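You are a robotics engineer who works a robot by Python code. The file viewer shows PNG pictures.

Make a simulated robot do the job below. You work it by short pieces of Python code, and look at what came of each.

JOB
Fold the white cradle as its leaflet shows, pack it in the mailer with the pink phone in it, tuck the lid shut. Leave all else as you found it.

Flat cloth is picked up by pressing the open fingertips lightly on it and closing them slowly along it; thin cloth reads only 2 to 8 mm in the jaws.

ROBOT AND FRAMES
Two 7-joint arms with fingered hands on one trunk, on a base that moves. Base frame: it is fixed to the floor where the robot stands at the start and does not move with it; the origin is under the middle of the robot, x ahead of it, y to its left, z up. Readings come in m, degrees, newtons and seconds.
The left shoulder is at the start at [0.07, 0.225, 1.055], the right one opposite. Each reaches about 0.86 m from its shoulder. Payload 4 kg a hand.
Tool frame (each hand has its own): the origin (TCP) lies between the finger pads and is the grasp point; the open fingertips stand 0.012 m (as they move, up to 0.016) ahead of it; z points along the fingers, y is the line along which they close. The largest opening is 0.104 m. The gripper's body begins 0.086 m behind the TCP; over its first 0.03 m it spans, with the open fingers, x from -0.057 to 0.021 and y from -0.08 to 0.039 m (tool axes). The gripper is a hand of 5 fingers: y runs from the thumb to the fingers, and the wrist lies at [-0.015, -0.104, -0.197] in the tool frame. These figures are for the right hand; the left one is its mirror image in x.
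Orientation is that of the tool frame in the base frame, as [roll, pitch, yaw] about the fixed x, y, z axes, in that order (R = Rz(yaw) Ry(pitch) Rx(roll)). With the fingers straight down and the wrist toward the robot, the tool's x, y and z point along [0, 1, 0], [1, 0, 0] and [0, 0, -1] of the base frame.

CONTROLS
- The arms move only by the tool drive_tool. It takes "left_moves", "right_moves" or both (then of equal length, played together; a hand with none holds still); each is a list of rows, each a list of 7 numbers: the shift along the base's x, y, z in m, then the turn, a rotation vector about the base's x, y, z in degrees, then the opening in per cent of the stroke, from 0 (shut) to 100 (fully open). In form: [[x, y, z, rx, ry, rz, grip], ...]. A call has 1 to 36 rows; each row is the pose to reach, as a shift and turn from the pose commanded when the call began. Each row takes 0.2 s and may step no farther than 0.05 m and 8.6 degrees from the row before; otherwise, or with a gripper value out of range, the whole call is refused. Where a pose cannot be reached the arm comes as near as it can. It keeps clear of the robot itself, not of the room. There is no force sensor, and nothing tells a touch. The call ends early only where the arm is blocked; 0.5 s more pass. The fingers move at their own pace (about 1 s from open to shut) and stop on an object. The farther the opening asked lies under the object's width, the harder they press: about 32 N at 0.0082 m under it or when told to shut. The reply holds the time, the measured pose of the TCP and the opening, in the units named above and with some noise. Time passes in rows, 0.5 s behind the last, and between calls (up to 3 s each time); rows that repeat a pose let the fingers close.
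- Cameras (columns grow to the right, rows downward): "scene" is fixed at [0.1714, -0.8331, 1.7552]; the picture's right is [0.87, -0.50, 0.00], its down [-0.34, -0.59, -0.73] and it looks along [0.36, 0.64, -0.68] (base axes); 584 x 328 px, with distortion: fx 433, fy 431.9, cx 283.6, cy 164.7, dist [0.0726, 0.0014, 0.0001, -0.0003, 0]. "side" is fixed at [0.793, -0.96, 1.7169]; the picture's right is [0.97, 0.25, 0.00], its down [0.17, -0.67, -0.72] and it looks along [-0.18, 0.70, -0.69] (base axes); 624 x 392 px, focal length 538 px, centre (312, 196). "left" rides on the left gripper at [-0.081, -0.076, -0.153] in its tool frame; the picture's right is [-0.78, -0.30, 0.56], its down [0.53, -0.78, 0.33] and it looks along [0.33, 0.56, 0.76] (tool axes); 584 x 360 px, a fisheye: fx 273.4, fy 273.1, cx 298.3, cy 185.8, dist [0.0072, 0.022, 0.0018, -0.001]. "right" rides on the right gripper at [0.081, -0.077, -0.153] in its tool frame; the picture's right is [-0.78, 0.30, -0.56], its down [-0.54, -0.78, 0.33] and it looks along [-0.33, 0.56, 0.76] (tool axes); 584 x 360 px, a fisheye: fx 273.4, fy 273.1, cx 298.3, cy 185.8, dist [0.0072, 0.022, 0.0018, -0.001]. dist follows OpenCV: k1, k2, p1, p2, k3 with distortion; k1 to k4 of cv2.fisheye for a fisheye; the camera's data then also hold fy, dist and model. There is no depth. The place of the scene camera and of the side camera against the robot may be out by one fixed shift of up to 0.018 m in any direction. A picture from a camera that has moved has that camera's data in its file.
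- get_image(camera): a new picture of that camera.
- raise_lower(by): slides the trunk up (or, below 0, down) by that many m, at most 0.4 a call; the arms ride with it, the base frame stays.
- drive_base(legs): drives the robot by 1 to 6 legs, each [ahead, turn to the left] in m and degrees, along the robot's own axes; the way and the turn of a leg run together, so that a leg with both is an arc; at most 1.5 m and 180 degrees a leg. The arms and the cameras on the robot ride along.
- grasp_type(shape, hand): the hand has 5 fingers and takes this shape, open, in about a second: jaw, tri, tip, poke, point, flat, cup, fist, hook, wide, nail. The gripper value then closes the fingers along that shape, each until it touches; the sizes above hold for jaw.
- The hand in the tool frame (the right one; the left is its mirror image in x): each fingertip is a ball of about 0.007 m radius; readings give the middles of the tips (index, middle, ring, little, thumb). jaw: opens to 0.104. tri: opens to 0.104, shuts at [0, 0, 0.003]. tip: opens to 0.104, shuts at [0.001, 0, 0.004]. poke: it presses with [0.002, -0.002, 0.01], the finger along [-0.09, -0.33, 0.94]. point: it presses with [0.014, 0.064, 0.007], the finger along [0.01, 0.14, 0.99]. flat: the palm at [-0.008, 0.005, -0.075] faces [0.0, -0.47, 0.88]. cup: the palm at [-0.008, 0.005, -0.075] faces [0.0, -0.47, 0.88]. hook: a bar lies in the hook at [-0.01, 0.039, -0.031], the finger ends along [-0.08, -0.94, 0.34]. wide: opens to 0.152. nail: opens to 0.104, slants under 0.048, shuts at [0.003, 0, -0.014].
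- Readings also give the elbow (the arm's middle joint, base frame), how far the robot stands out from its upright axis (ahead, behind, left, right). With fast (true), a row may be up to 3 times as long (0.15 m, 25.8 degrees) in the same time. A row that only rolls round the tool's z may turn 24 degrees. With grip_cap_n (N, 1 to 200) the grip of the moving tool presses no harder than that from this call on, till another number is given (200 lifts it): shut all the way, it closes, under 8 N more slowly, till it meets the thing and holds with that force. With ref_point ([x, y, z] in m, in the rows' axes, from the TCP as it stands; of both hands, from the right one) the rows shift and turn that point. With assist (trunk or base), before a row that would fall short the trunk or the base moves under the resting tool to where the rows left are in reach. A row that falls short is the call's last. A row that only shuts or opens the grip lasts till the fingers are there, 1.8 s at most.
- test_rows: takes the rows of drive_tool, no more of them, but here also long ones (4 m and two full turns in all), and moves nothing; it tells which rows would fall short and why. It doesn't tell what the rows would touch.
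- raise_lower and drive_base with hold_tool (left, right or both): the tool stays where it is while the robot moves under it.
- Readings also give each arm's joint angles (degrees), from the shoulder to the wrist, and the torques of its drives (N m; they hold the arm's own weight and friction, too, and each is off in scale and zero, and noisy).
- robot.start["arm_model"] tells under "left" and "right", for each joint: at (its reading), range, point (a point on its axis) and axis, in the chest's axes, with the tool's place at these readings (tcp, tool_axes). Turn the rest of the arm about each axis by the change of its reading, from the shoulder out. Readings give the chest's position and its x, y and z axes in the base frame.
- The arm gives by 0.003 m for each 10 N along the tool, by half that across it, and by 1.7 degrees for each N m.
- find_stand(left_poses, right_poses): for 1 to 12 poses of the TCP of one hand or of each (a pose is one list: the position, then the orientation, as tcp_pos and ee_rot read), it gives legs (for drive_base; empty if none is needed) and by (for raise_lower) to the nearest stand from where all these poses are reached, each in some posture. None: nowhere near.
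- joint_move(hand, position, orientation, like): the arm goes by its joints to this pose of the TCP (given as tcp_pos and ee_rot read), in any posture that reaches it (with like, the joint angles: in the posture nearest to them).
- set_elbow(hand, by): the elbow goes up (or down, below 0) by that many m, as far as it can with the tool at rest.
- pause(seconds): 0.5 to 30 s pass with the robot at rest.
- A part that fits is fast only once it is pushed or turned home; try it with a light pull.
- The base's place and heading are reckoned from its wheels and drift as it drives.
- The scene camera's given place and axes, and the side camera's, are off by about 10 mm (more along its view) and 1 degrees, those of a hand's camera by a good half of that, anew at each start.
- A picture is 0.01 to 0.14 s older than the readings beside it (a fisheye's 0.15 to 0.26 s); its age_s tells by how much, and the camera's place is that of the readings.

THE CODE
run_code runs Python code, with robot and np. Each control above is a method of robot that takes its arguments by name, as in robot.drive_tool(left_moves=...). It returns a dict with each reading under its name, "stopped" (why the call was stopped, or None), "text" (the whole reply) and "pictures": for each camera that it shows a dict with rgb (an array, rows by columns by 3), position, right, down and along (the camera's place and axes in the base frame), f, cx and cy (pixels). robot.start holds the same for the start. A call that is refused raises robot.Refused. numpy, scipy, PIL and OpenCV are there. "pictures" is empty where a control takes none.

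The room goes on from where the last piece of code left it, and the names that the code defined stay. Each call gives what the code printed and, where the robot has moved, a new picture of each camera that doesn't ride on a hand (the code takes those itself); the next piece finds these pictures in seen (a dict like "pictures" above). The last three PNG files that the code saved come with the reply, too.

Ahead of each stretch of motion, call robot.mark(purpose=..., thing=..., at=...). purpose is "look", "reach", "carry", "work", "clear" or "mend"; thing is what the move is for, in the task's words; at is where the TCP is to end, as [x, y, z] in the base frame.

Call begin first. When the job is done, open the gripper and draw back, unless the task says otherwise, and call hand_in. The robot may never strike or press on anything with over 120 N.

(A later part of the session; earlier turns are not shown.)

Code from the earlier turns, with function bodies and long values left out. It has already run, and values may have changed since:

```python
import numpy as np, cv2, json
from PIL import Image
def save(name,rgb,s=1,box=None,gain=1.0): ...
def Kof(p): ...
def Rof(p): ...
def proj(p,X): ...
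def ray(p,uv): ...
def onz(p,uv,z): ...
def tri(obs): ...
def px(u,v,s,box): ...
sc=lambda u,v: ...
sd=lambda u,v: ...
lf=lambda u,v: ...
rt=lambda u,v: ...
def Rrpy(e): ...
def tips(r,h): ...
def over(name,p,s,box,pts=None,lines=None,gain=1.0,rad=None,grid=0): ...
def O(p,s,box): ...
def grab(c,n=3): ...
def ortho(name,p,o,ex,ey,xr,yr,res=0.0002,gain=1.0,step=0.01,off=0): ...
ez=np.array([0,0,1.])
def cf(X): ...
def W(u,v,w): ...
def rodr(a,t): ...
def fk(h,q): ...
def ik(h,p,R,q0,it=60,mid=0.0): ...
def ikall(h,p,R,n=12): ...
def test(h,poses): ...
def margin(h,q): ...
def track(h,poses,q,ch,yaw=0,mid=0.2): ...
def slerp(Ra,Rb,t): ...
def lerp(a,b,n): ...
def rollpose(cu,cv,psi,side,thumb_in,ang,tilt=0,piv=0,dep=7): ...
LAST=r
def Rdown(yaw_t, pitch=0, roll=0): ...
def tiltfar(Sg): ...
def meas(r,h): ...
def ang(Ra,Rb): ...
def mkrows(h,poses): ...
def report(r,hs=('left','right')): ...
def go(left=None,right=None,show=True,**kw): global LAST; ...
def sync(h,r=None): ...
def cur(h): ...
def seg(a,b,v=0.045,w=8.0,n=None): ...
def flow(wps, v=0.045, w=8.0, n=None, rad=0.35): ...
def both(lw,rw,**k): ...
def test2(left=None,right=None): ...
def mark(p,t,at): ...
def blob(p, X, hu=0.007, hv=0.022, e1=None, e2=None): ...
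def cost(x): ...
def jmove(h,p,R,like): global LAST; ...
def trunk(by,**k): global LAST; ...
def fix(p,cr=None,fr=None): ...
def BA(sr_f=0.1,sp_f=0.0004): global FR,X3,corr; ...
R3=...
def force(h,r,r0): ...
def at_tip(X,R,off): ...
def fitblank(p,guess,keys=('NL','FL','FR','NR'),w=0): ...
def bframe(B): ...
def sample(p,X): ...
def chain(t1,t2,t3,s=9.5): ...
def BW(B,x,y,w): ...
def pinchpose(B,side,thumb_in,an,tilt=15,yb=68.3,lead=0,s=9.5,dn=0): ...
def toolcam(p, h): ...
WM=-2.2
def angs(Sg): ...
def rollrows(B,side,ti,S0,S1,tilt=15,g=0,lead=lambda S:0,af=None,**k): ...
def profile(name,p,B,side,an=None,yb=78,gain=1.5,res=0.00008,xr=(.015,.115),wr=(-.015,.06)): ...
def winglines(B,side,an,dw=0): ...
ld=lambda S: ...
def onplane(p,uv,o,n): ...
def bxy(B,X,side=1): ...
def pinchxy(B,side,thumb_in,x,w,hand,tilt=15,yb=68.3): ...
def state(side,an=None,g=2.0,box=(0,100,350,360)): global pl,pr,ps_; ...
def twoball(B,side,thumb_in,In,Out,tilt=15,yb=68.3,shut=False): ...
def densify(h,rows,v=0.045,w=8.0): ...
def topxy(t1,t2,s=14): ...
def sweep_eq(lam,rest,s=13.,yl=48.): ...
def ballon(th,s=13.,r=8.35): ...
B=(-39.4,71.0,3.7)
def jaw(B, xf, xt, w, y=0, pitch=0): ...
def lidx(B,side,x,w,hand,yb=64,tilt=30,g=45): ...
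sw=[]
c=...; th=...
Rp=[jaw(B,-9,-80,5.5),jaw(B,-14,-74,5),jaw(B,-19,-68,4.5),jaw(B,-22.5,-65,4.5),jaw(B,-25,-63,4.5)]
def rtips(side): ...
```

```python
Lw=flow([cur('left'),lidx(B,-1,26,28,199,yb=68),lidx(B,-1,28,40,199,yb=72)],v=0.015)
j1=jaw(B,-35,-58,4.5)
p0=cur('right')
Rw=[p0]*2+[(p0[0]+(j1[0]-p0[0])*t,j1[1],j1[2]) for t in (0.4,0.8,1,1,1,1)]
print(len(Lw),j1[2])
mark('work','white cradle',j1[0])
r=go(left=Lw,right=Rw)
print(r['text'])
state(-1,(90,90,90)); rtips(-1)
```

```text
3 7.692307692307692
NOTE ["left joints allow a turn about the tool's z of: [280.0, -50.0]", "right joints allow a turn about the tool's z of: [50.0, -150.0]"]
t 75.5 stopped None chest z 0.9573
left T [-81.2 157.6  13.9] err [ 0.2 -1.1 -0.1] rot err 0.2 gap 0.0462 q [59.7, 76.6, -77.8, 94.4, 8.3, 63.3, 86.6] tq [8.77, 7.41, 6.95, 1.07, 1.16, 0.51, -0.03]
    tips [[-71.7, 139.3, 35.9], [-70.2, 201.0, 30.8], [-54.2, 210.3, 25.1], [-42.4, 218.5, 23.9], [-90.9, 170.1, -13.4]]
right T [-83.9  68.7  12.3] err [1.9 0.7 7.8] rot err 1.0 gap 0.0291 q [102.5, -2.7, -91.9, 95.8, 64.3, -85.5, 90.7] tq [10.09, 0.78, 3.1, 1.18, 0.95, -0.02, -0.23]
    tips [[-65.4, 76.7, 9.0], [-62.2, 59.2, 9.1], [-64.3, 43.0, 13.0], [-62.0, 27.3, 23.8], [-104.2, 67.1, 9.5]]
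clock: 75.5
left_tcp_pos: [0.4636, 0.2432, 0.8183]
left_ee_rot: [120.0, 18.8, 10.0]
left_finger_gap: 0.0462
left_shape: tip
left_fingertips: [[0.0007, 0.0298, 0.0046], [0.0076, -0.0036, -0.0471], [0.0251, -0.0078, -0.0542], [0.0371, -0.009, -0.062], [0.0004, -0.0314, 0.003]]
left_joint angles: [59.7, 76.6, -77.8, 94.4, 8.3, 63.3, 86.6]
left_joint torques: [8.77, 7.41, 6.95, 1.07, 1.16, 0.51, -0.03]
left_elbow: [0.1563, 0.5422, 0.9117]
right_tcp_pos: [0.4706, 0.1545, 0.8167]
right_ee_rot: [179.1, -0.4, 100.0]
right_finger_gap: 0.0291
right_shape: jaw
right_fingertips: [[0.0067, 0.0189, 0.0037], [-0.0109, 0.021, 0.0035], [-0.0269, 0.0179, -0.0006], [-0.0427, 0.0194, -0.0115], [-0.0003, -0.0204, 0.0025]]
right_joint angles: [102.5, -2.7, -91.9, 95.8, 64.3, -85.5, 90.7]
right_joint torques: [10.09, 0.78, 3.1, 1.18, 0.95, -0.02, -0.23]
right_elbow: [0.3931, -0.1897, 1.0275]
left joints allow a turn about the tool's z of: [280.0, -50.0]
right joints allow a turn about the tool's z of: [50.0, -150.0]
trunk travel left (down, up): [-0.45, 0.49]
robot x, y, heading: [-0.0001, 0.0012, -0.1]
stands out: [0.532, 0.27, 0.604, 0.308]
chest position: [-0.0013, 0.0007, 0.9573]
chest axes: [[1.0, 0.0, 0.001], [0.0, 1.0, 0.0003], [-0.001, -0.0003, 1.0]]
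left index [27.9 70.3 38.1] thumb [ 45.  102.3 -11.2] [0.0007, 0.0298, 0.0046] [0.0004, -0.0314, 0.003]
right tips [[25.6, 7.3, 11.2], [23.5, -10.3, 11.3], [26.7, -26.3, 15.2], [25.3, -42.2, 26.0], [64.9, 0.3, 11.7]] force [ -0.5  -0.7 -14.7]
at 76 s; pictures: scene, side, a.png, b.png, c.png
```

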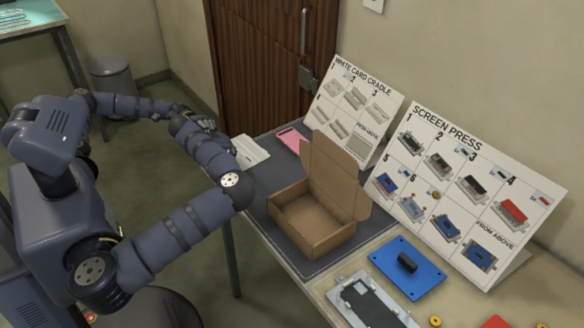

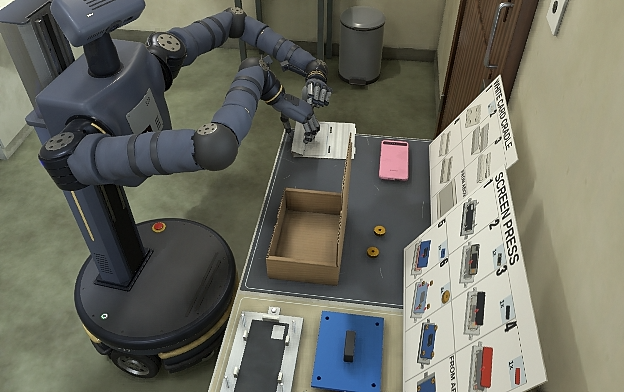

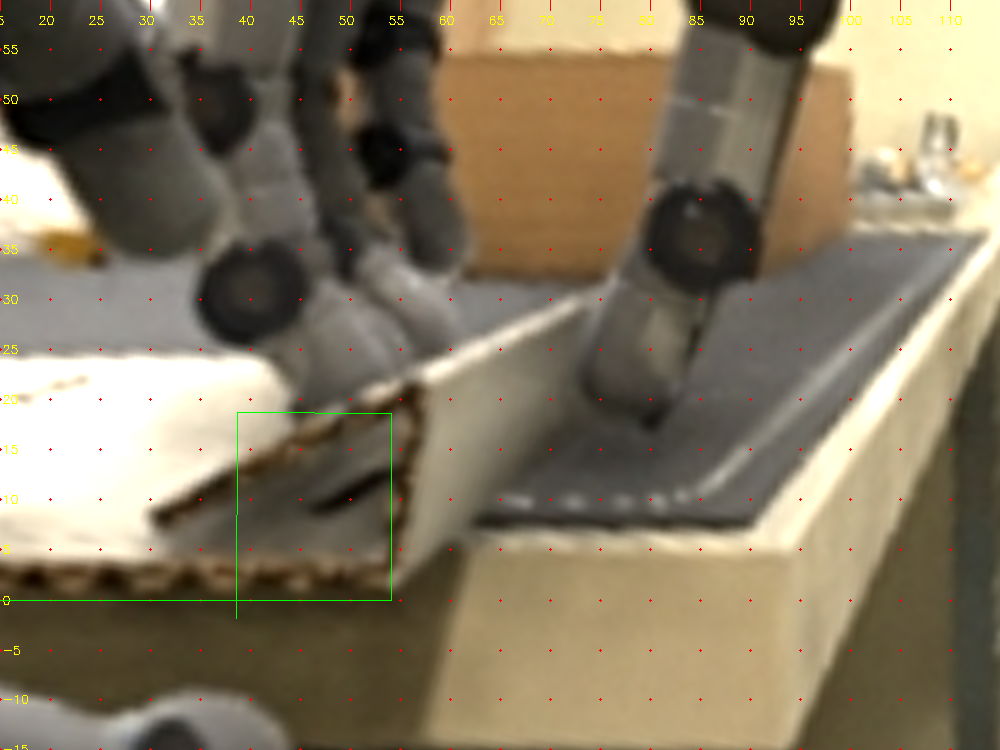

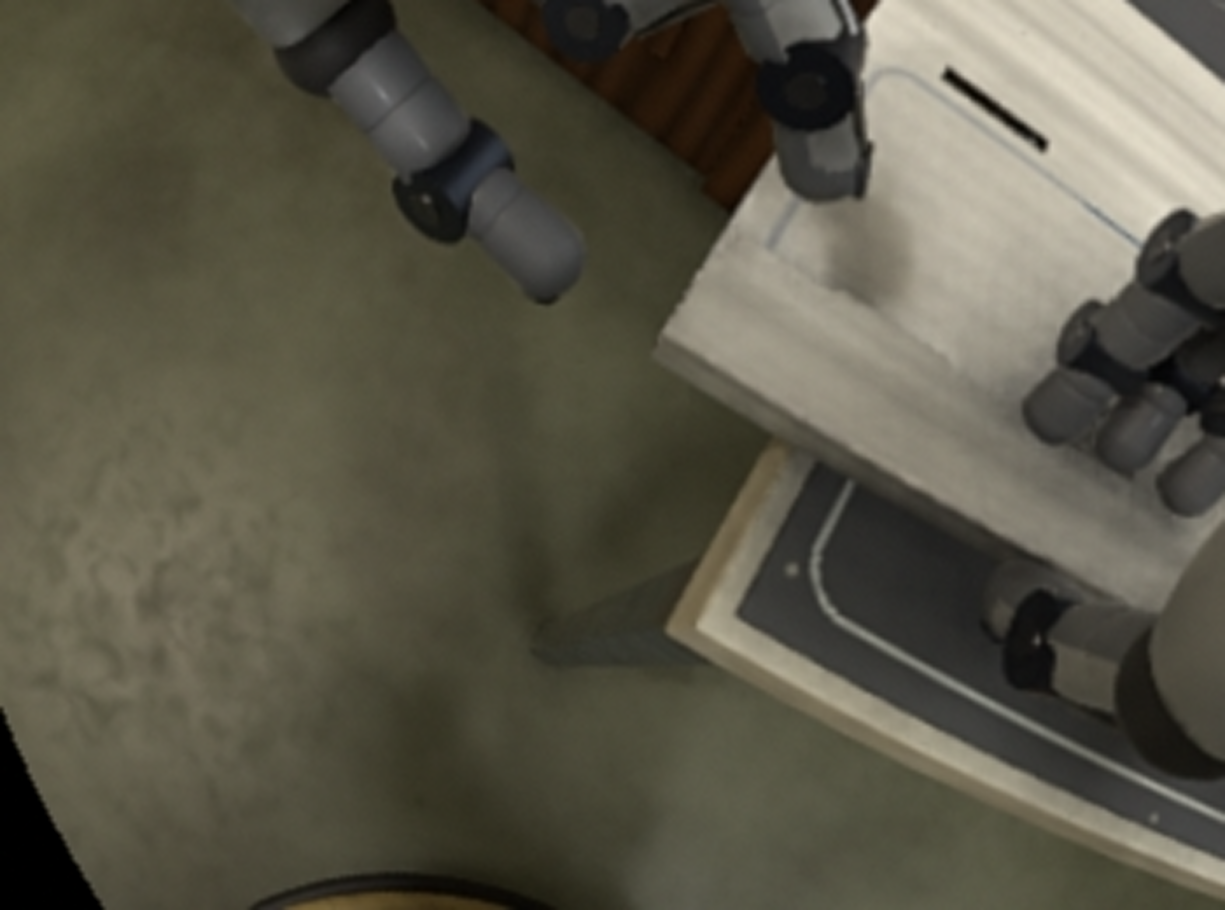

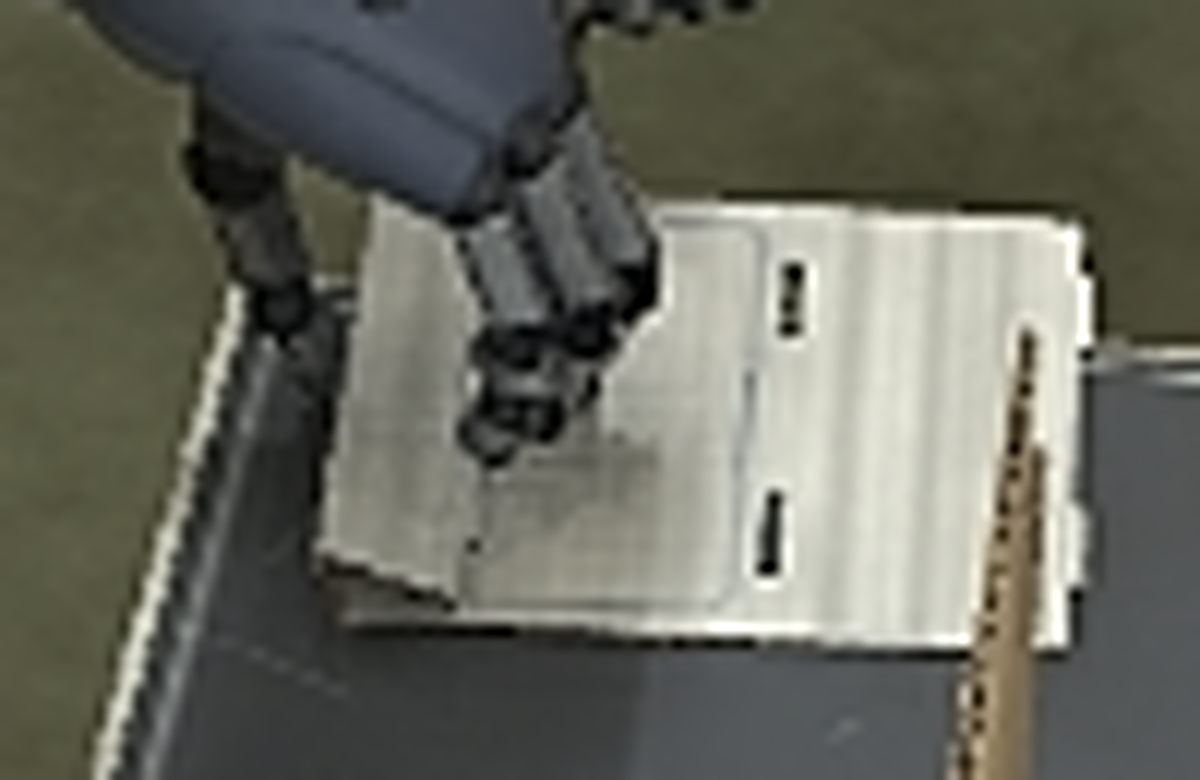

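```python
pl=grab('left',8)
im=profile(None,pl,B,-1,None,gain=2.0,res=0.00004,xr=(.020,.068),wr=(-.005,.030))
Image.fromarray(im).save('a.png')
ps_=grab('side',8)
o,a,b=bframe(B)
im=ortho(None,fix(ps_),BW(B,0,-78,WM),-a,ez,(.010,.075),(-.010,.035),res=0.00007,gain=1.3,step=.005)
Image.fromarray(im).save('b.png')
save('c.png',pl['rgb'],2.6,(0,0,584,360),gain=1.5)
```

```text
at 76 s; pictures: a.png, b.png, c.png
```

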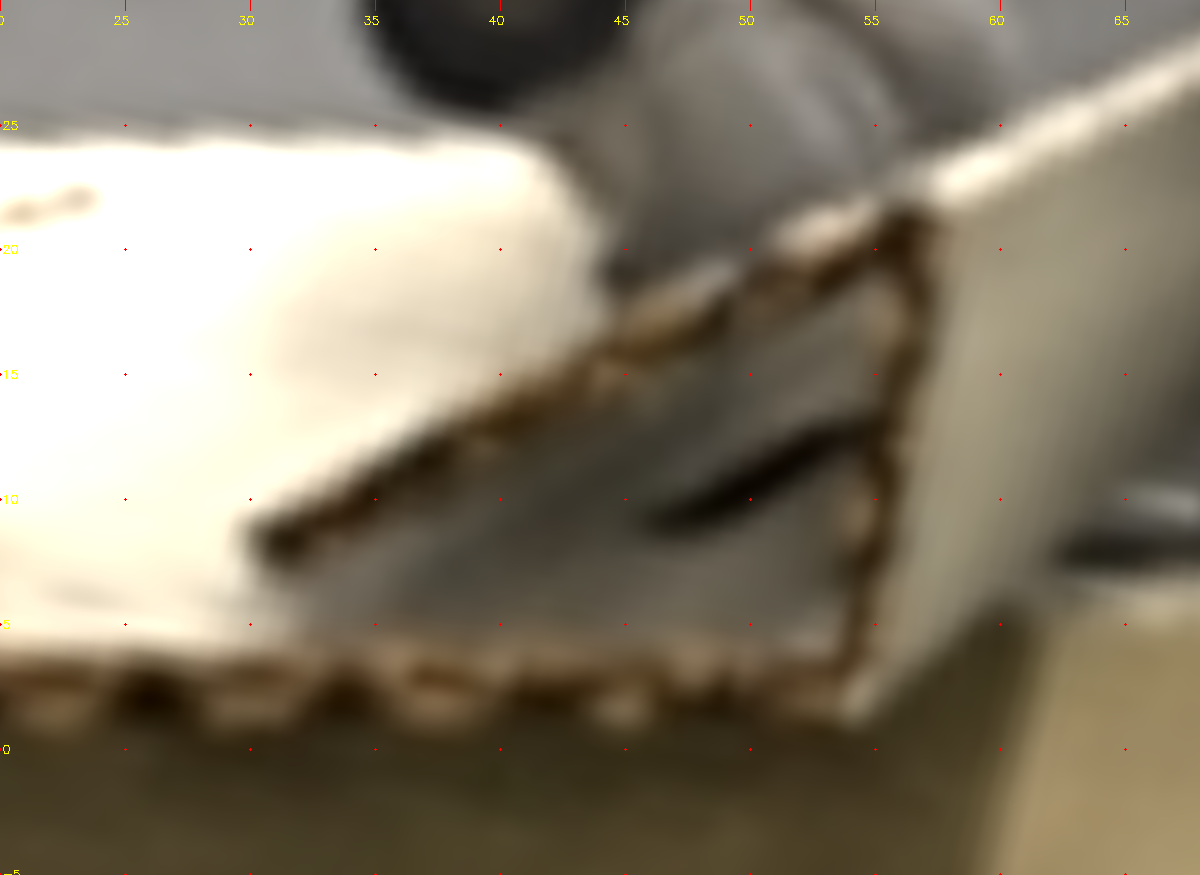

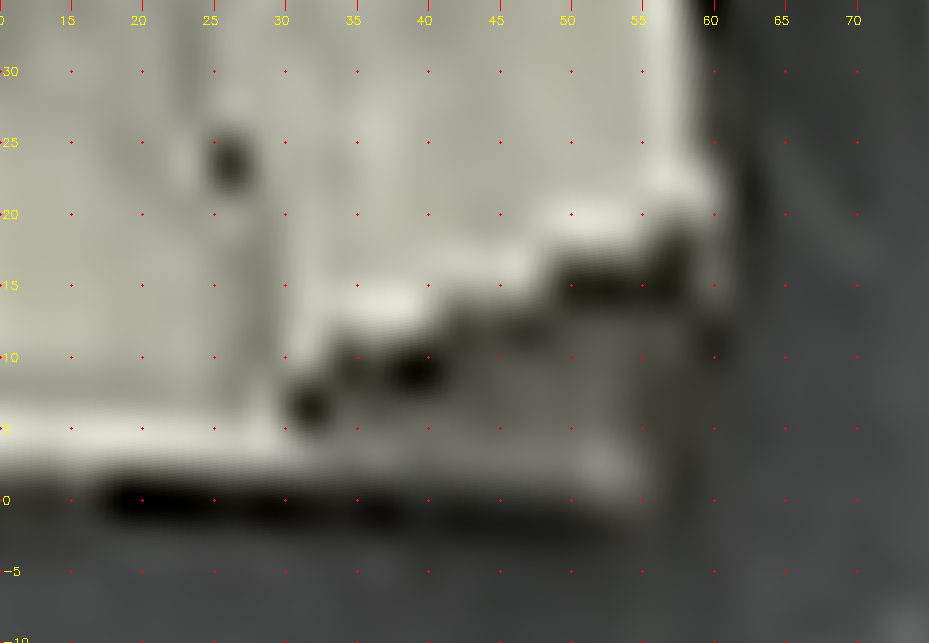

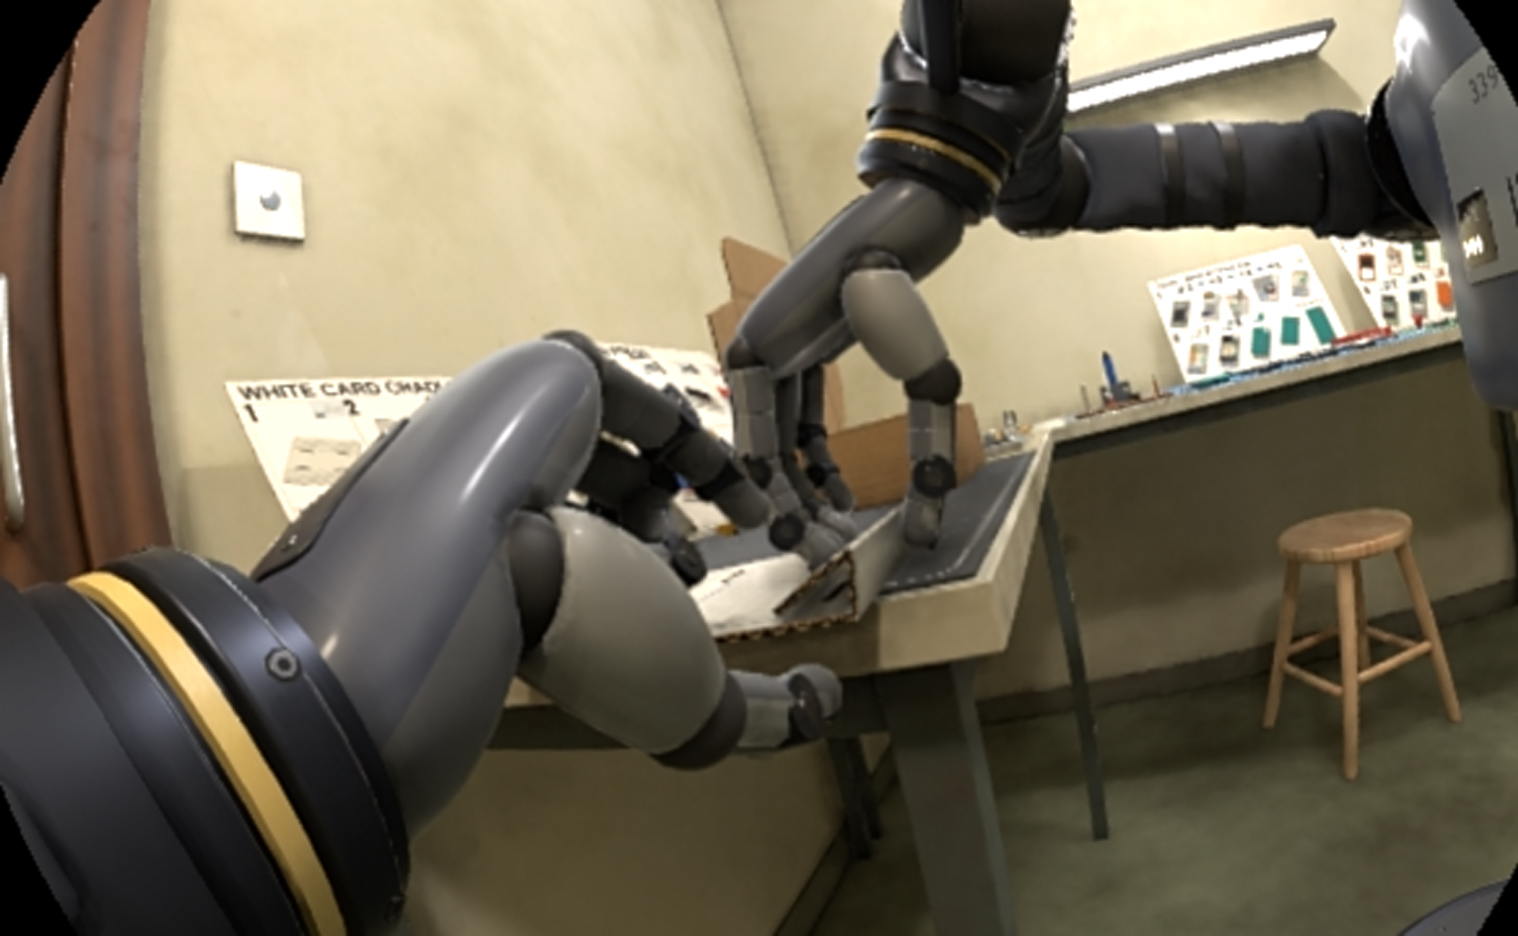

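```python
def jaw2(B,xf,xt,press,pitch,y=0,wb=10.7):
    # finger ball centres wb over the mid-plane (nails on the floor), commanded 'press' mm lower
    h=abs(xf-xt)/2; s=np.sin(np.radians(pitch)); c=np.cos(np.radians(pitch))
    g=max(0,(2*h/c-15)/1.04)
    return (BW(B,(xf+xt)/2-3.2*s,y,wb+WM+3.2*c-h*s/c-press),Rdown(B[2],pitch=pitch),g)
k1=lidx(B,-1,29,19,199,yb=64)
Lw=flow([cur('left'),lidx(B,-1,28,27,199,yb=65),k1],v=0.012)
j1=jaw2(B,-15.5,-63.5,6.5,-9)
print(cf(j1[0]),j1[2])
p0=cur('right')
n=len(Lw)
Rw=[p0]*n+[(p0[0]+(j1[0]-p0[0])*t,slerp(p0[1],j1[1],t),g) for t,g in ((0.35,26),(0.7,29),(1,j1[2]),(1,j1[2]))]
if test2(Lw,Rw):
    mark('mend','white cradle',j1[0])
    r=go(left=Lw,right=Rw)
    state(-1,None); rtips(-1)
```

```text
[-78.3  68.5   9. ] 32.306082728677055
7 rows: every row is in reach
NOTE ["left joints allow a turn about the tool's z of: [280.0, -50.0]", "right joints allow a turn about the tool's z of: [50.0, -130.0]"]
t 77.4 stopped None chest z 0.9573
left T [-81.8 150.3  -6.8] err [ 0.  -0.5  0.2] rot err 0.2 gap 0.0462 q [57.7, 74.9, -78.3, 93.7, 8.5, 62.9, 83.7] tq [9.1, 8.02, 6.83, 1.34, 1.14, 0.55, 0.0]
    tips [[-72.3, 132.0, 15.2], [-70.8, 193.7, 10.1], [-54.8, 203.0, 4.4], [-43.1, 211.1, 3.2], [-91.5, 162.8, -34.1]]
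right T [-79.1  70.1  13.7] err [-0.8  1.6  4.7] rot err 0.4 gap 0.033 q [101.0, -3.8, -89.0, 87.1, 72.8, -86.4, 81.9] tq [13.21, 2.91, 4.16, -0.55, -0.68, -0.29, -0.07]
    tips [[-62.6, 77.2, 9.9], [-56.9, 60.7, 9.3], [-57.3, 43.4, 10.5], [-53.5, 27.6, 22.1], [-104.1, 68.6, 13.9]]
left index [28.9 63.  17.4] thumb [ 46.1  94.9 -31.9] [0.0007, 0.0298, 0.0046] [0.0004, -0.0314, 0.003]
right tips [[22.8, 7.7, 12.1], [18.1, -9.1, 11.5], [19.6, -26.4, 12.7], [16.9, -42.4, 24.3], [64.8, 1.8, 16.1]] force [ 3.2 -1.6 -9.7]
at 78 s; pictures: scene, side, a.png, b.png, c.png
```

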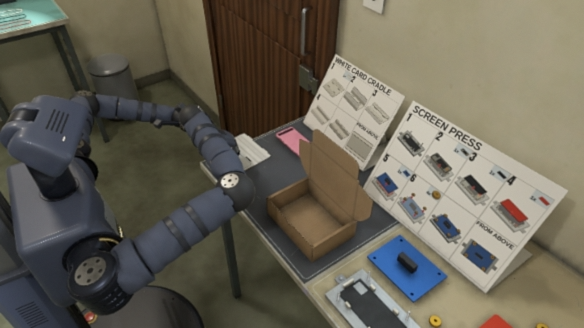

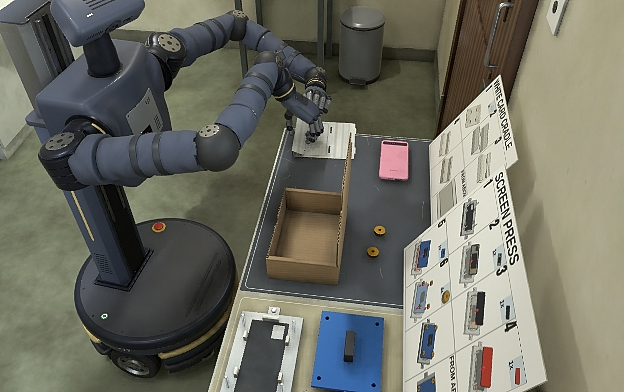

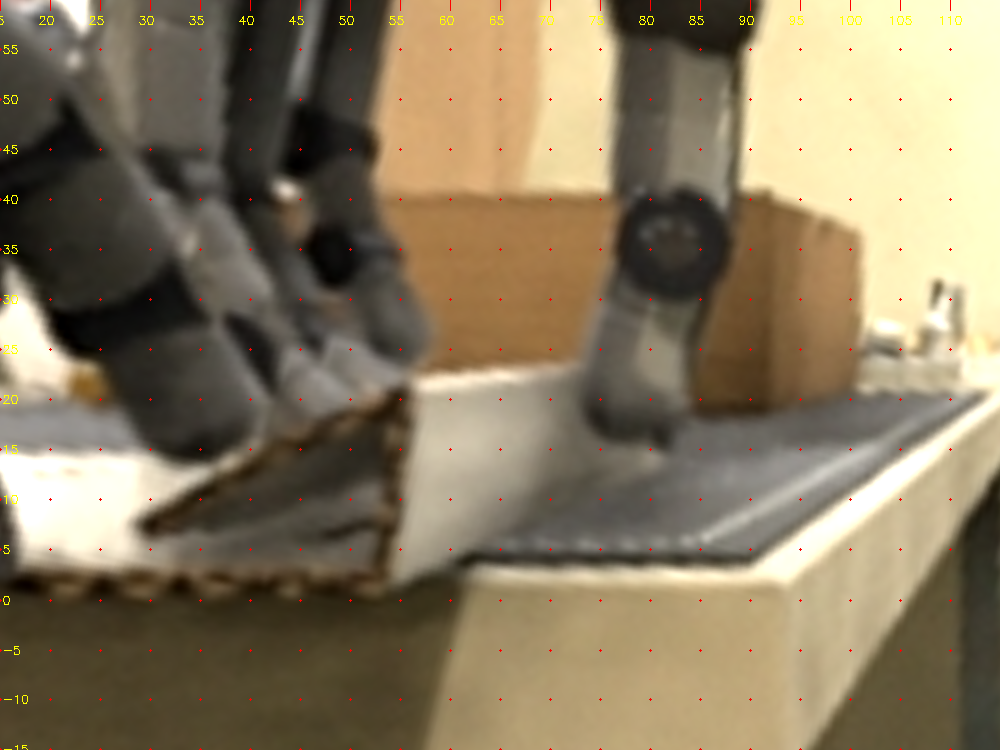

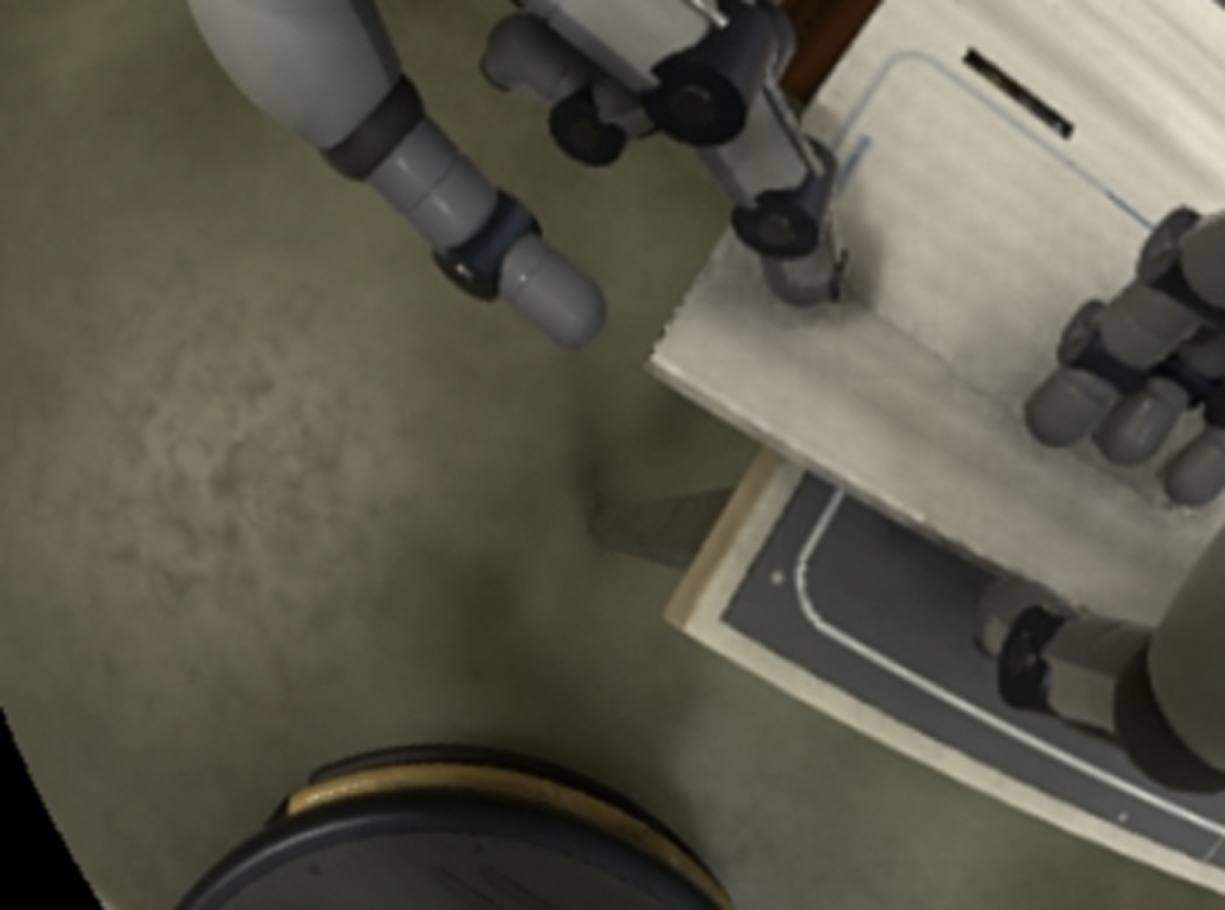

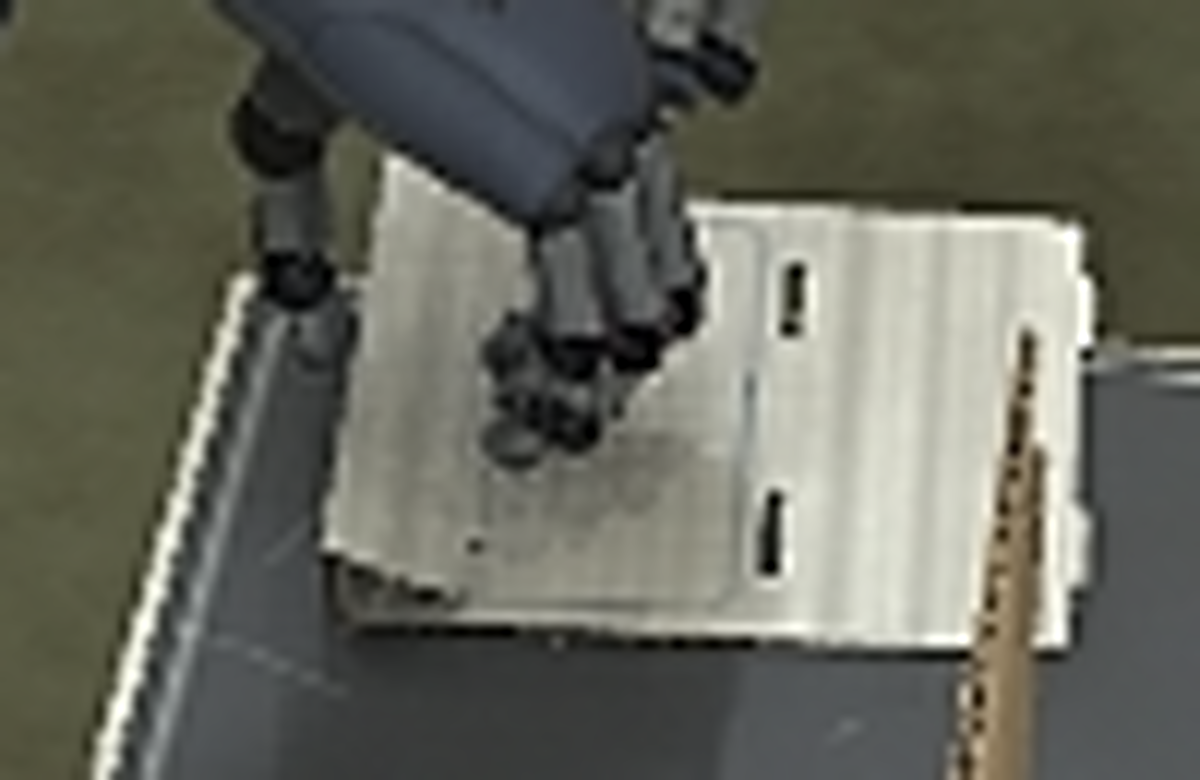

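```python
k1=lidx(B,-1,29,20.5,199,yb=64)
j1=jaw2(B,-9,-63.2,4,-7.5)
print(cf(j1[0]),j1[2])
p0=cur('right')
Rw=[(p0[0]+(j1[0]-p0[0])*t,slerp(p0[1],j1[1],t),j1[2]) for t in (0.6,1,1)]
mark('mend','white cradle',j1[0])
r=go(left=[k1],right=Rw)
state(-1,None); rtips(-1)
```

```text
[-75.   68.7  11.2] 38.14200929177334
NOTE ["left joints allow a turn about the tool's z of: [280.0, -50.0]", "right joints allow a turn about the tool's z of: [50.0, -130.0]"]
t 79.1 stopped None chest z 0.9573
left T [-82.5 151.   -5.1] err [-0.7  0.2  0.4] rot err 0.3 gap 0.0486 q [57.8, 75.0, -78.2, 93.7, 8.6, 62.9, 83.8] tq [8.04, 8.21, 6.3, 1.18, 0.68, 0.41, -0.07]
    tips [[-72.6, 132.1, 19.2], [-71.6, 194.4, 11.8], [-55.6, 203.7, 6.0], [-43.8, 211.8, 4.9], [-92.2, 163.4, -32.4]]
right T [-77.2  68.5  16.3] err [-2.2 -0.2  5.1] rot err 0.6 gap 0.0414 q [101.3, -3.7, -89.1, 87.8, 71.6, -86.1, 82.6] tq [13.27, 2.86, 4.2, -1.31, -0.76, -0.18, -0.12]
    tips [[-50.0, 76.6, 8.9], [-46.2, 59.0, 8.5], [-49.0, 42.0, 13.2], [-45.9, 27.1, 24.9], [-103.9, 66.8, 17.6]]
left index [29.2 63.1 21.4] thumb [ 46.7  95.6 -30.2] [0.0004, 0.0321, 0.004] [0.0004, -0.0314, 0.003]
right tips [[10.2, 6.3, 11.1], [7.6, -11.5, 10.7], [11.5, -28.3, 15.4], [9.3, -43.3, 27.1], [64.6, -0.0, 19.8]] force [ 4.2 -1.2 -9.8]
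at 79 s; pictures: scene, side, a.png, b.png, c.png
```

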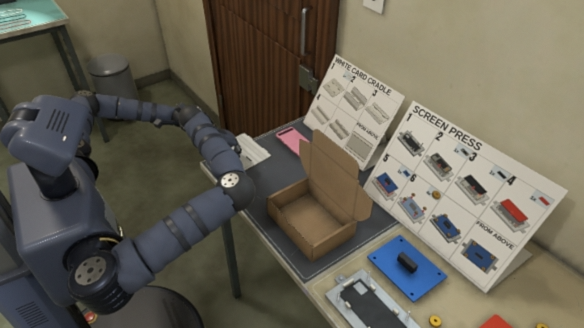

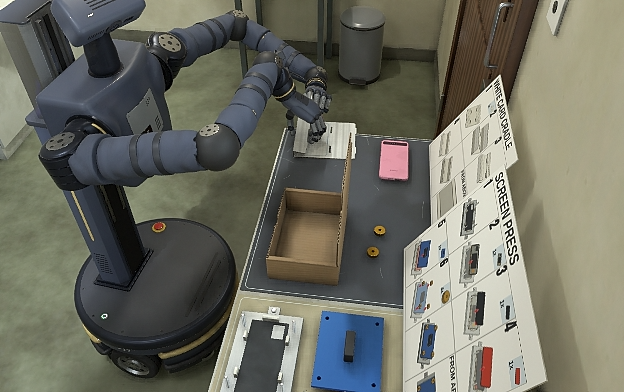

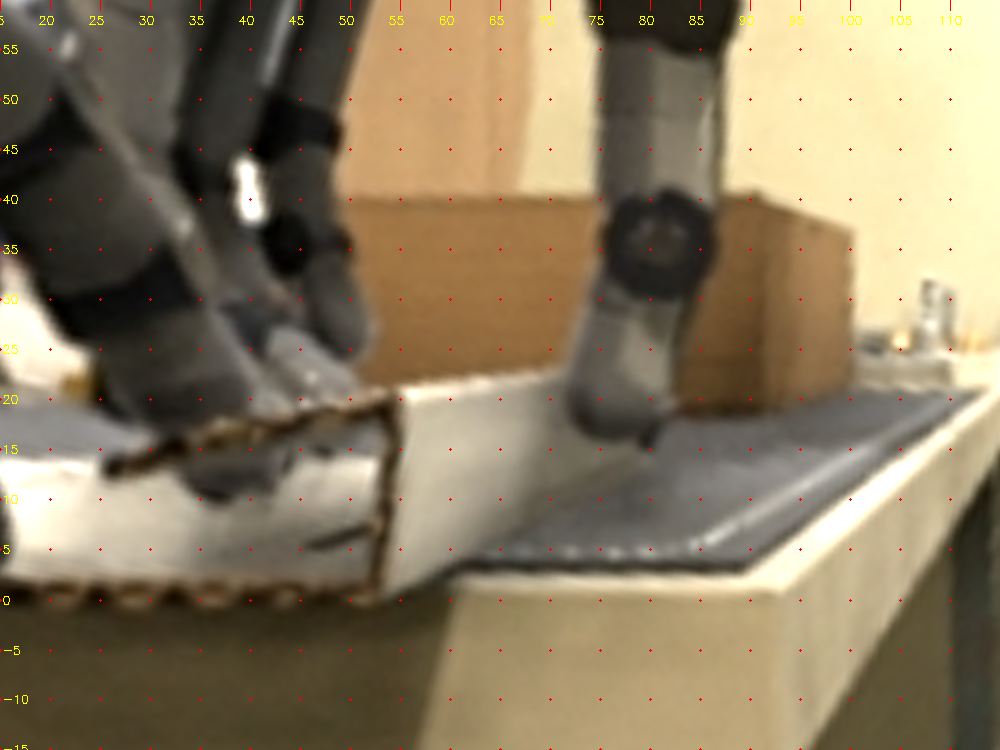

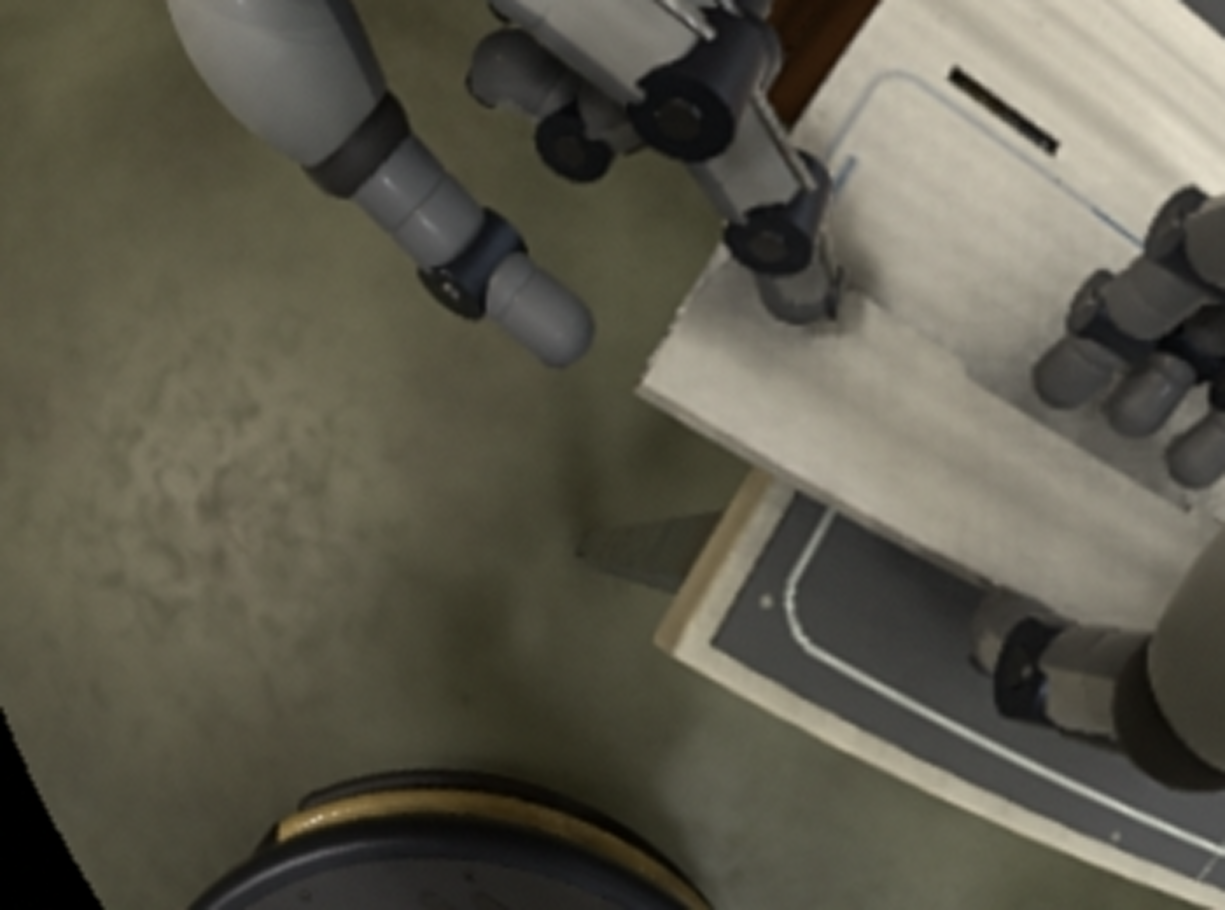

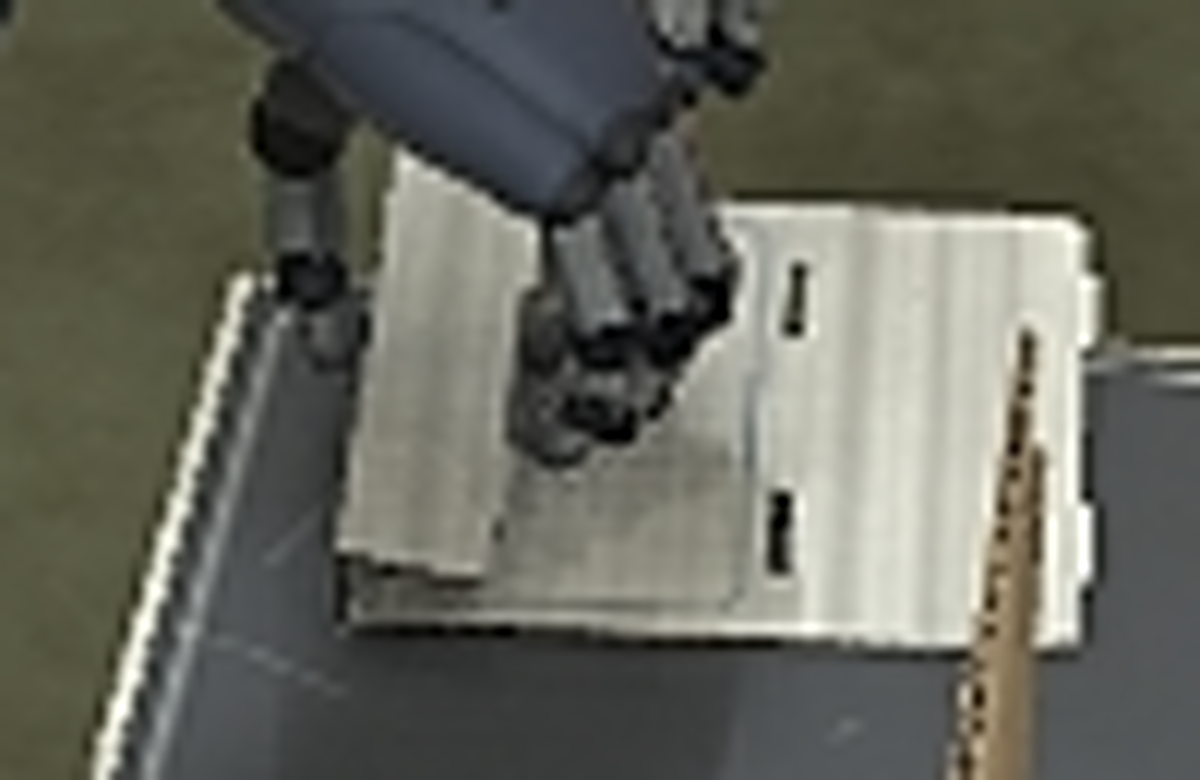

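```python
pl=grab('left',6)
im=profile(None,pl,B,-1,None,yb=4,gain=2.0,res=0.00007,xr=(-.010,.080),wr=(-.010,.035))
Image.fromarray(im).save('a.png')
print(bxy(B,fix(pl)['position'],-1))
```

```text
[111.1 261.1  28.4]
at 79 s; pictures: a.png
```

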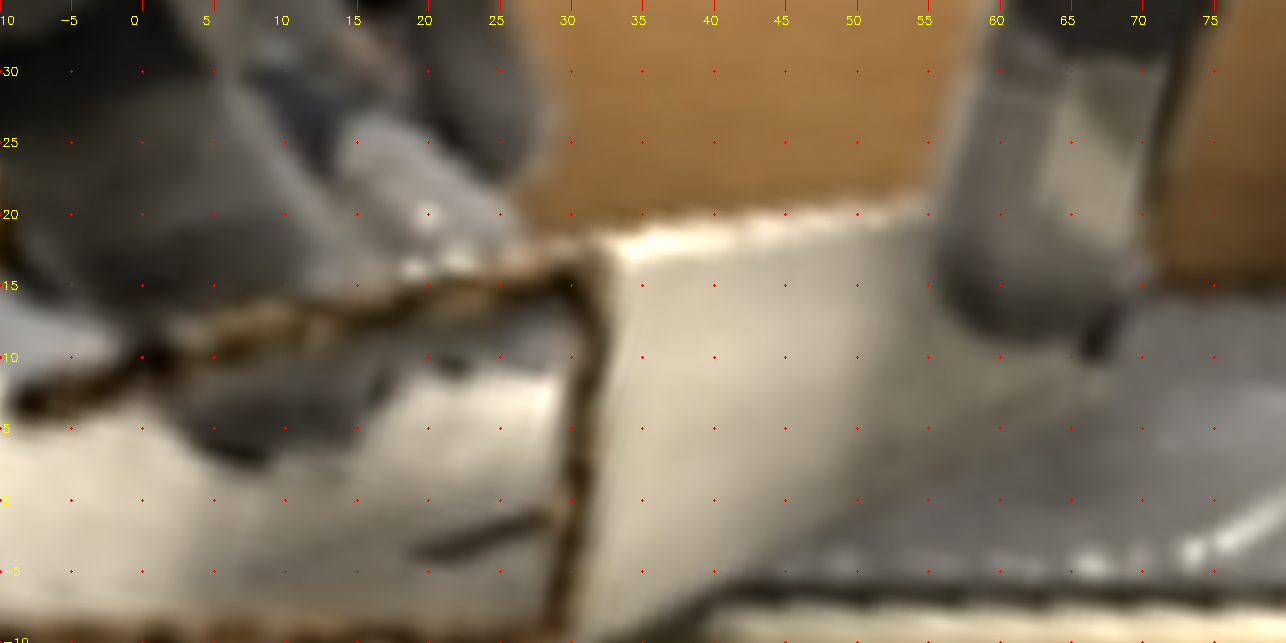

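```python
Rw=[jaw2(B,-xf,-xt,4.5,-7.5) for xf,xt in ((14,63),(19,62.3),(23.5,61.3),(27,60.5),(30,60))]
Rw+=[Rw[-1]]*2
print([round(x[2],1) for x in Rw])
mark('work','white cradle',Rw[-1][0])
r=go(right=Rw,grip_cap_n=32)
state(-1,None); rtips(-1)
```

```text
[np.float64(33.1), np.float64(27.6), np.float64(22.2), np.float64(18.1), np.float64(14.7), np.float64(14.7), np.float64(14.7)]
NOTE ["right joints allow a turn about the tool's z of: [50.0, -140.0]"]
t 81.2 stopped None chest z 0.9573
right T [-82.2  67.   15.1] err [ 1.7 -1.1  6. ] rot err 1.2 gap 0.0263 q [101.5, -3.6, -89.2, 89.3, 71.0, -86.6, 83.8] tq [11.15, 1.97, 3.63, 1.61, 1.11, -0.52, -0.02]
    tips [[-64.1, 73.1, 10.1], [-58.6, 57.5, 10.8], [-61.5, 41.7, 13.9], [-57.7, 26.0, 25.0], [-97.2, 65.6, 15.9]]
left index [26.4 65.  19.4] thumb [ 43.4  96.  -30.9] [0.0003, 0.0301, 0.0033] [0.0004, -0.0314, 0.003]
right tips [[24.5, 3.7, 12.3], [20.0, -12.2, 13.0], [24.0, -27.8, 16.1], [21.1, -43.8, 27.2], [58.1, -1.6, 18.1]] force [ -3.4  -2.2 -12.3]
at 81 s; pictures: scene, side, a.png, b.png, c.png
```

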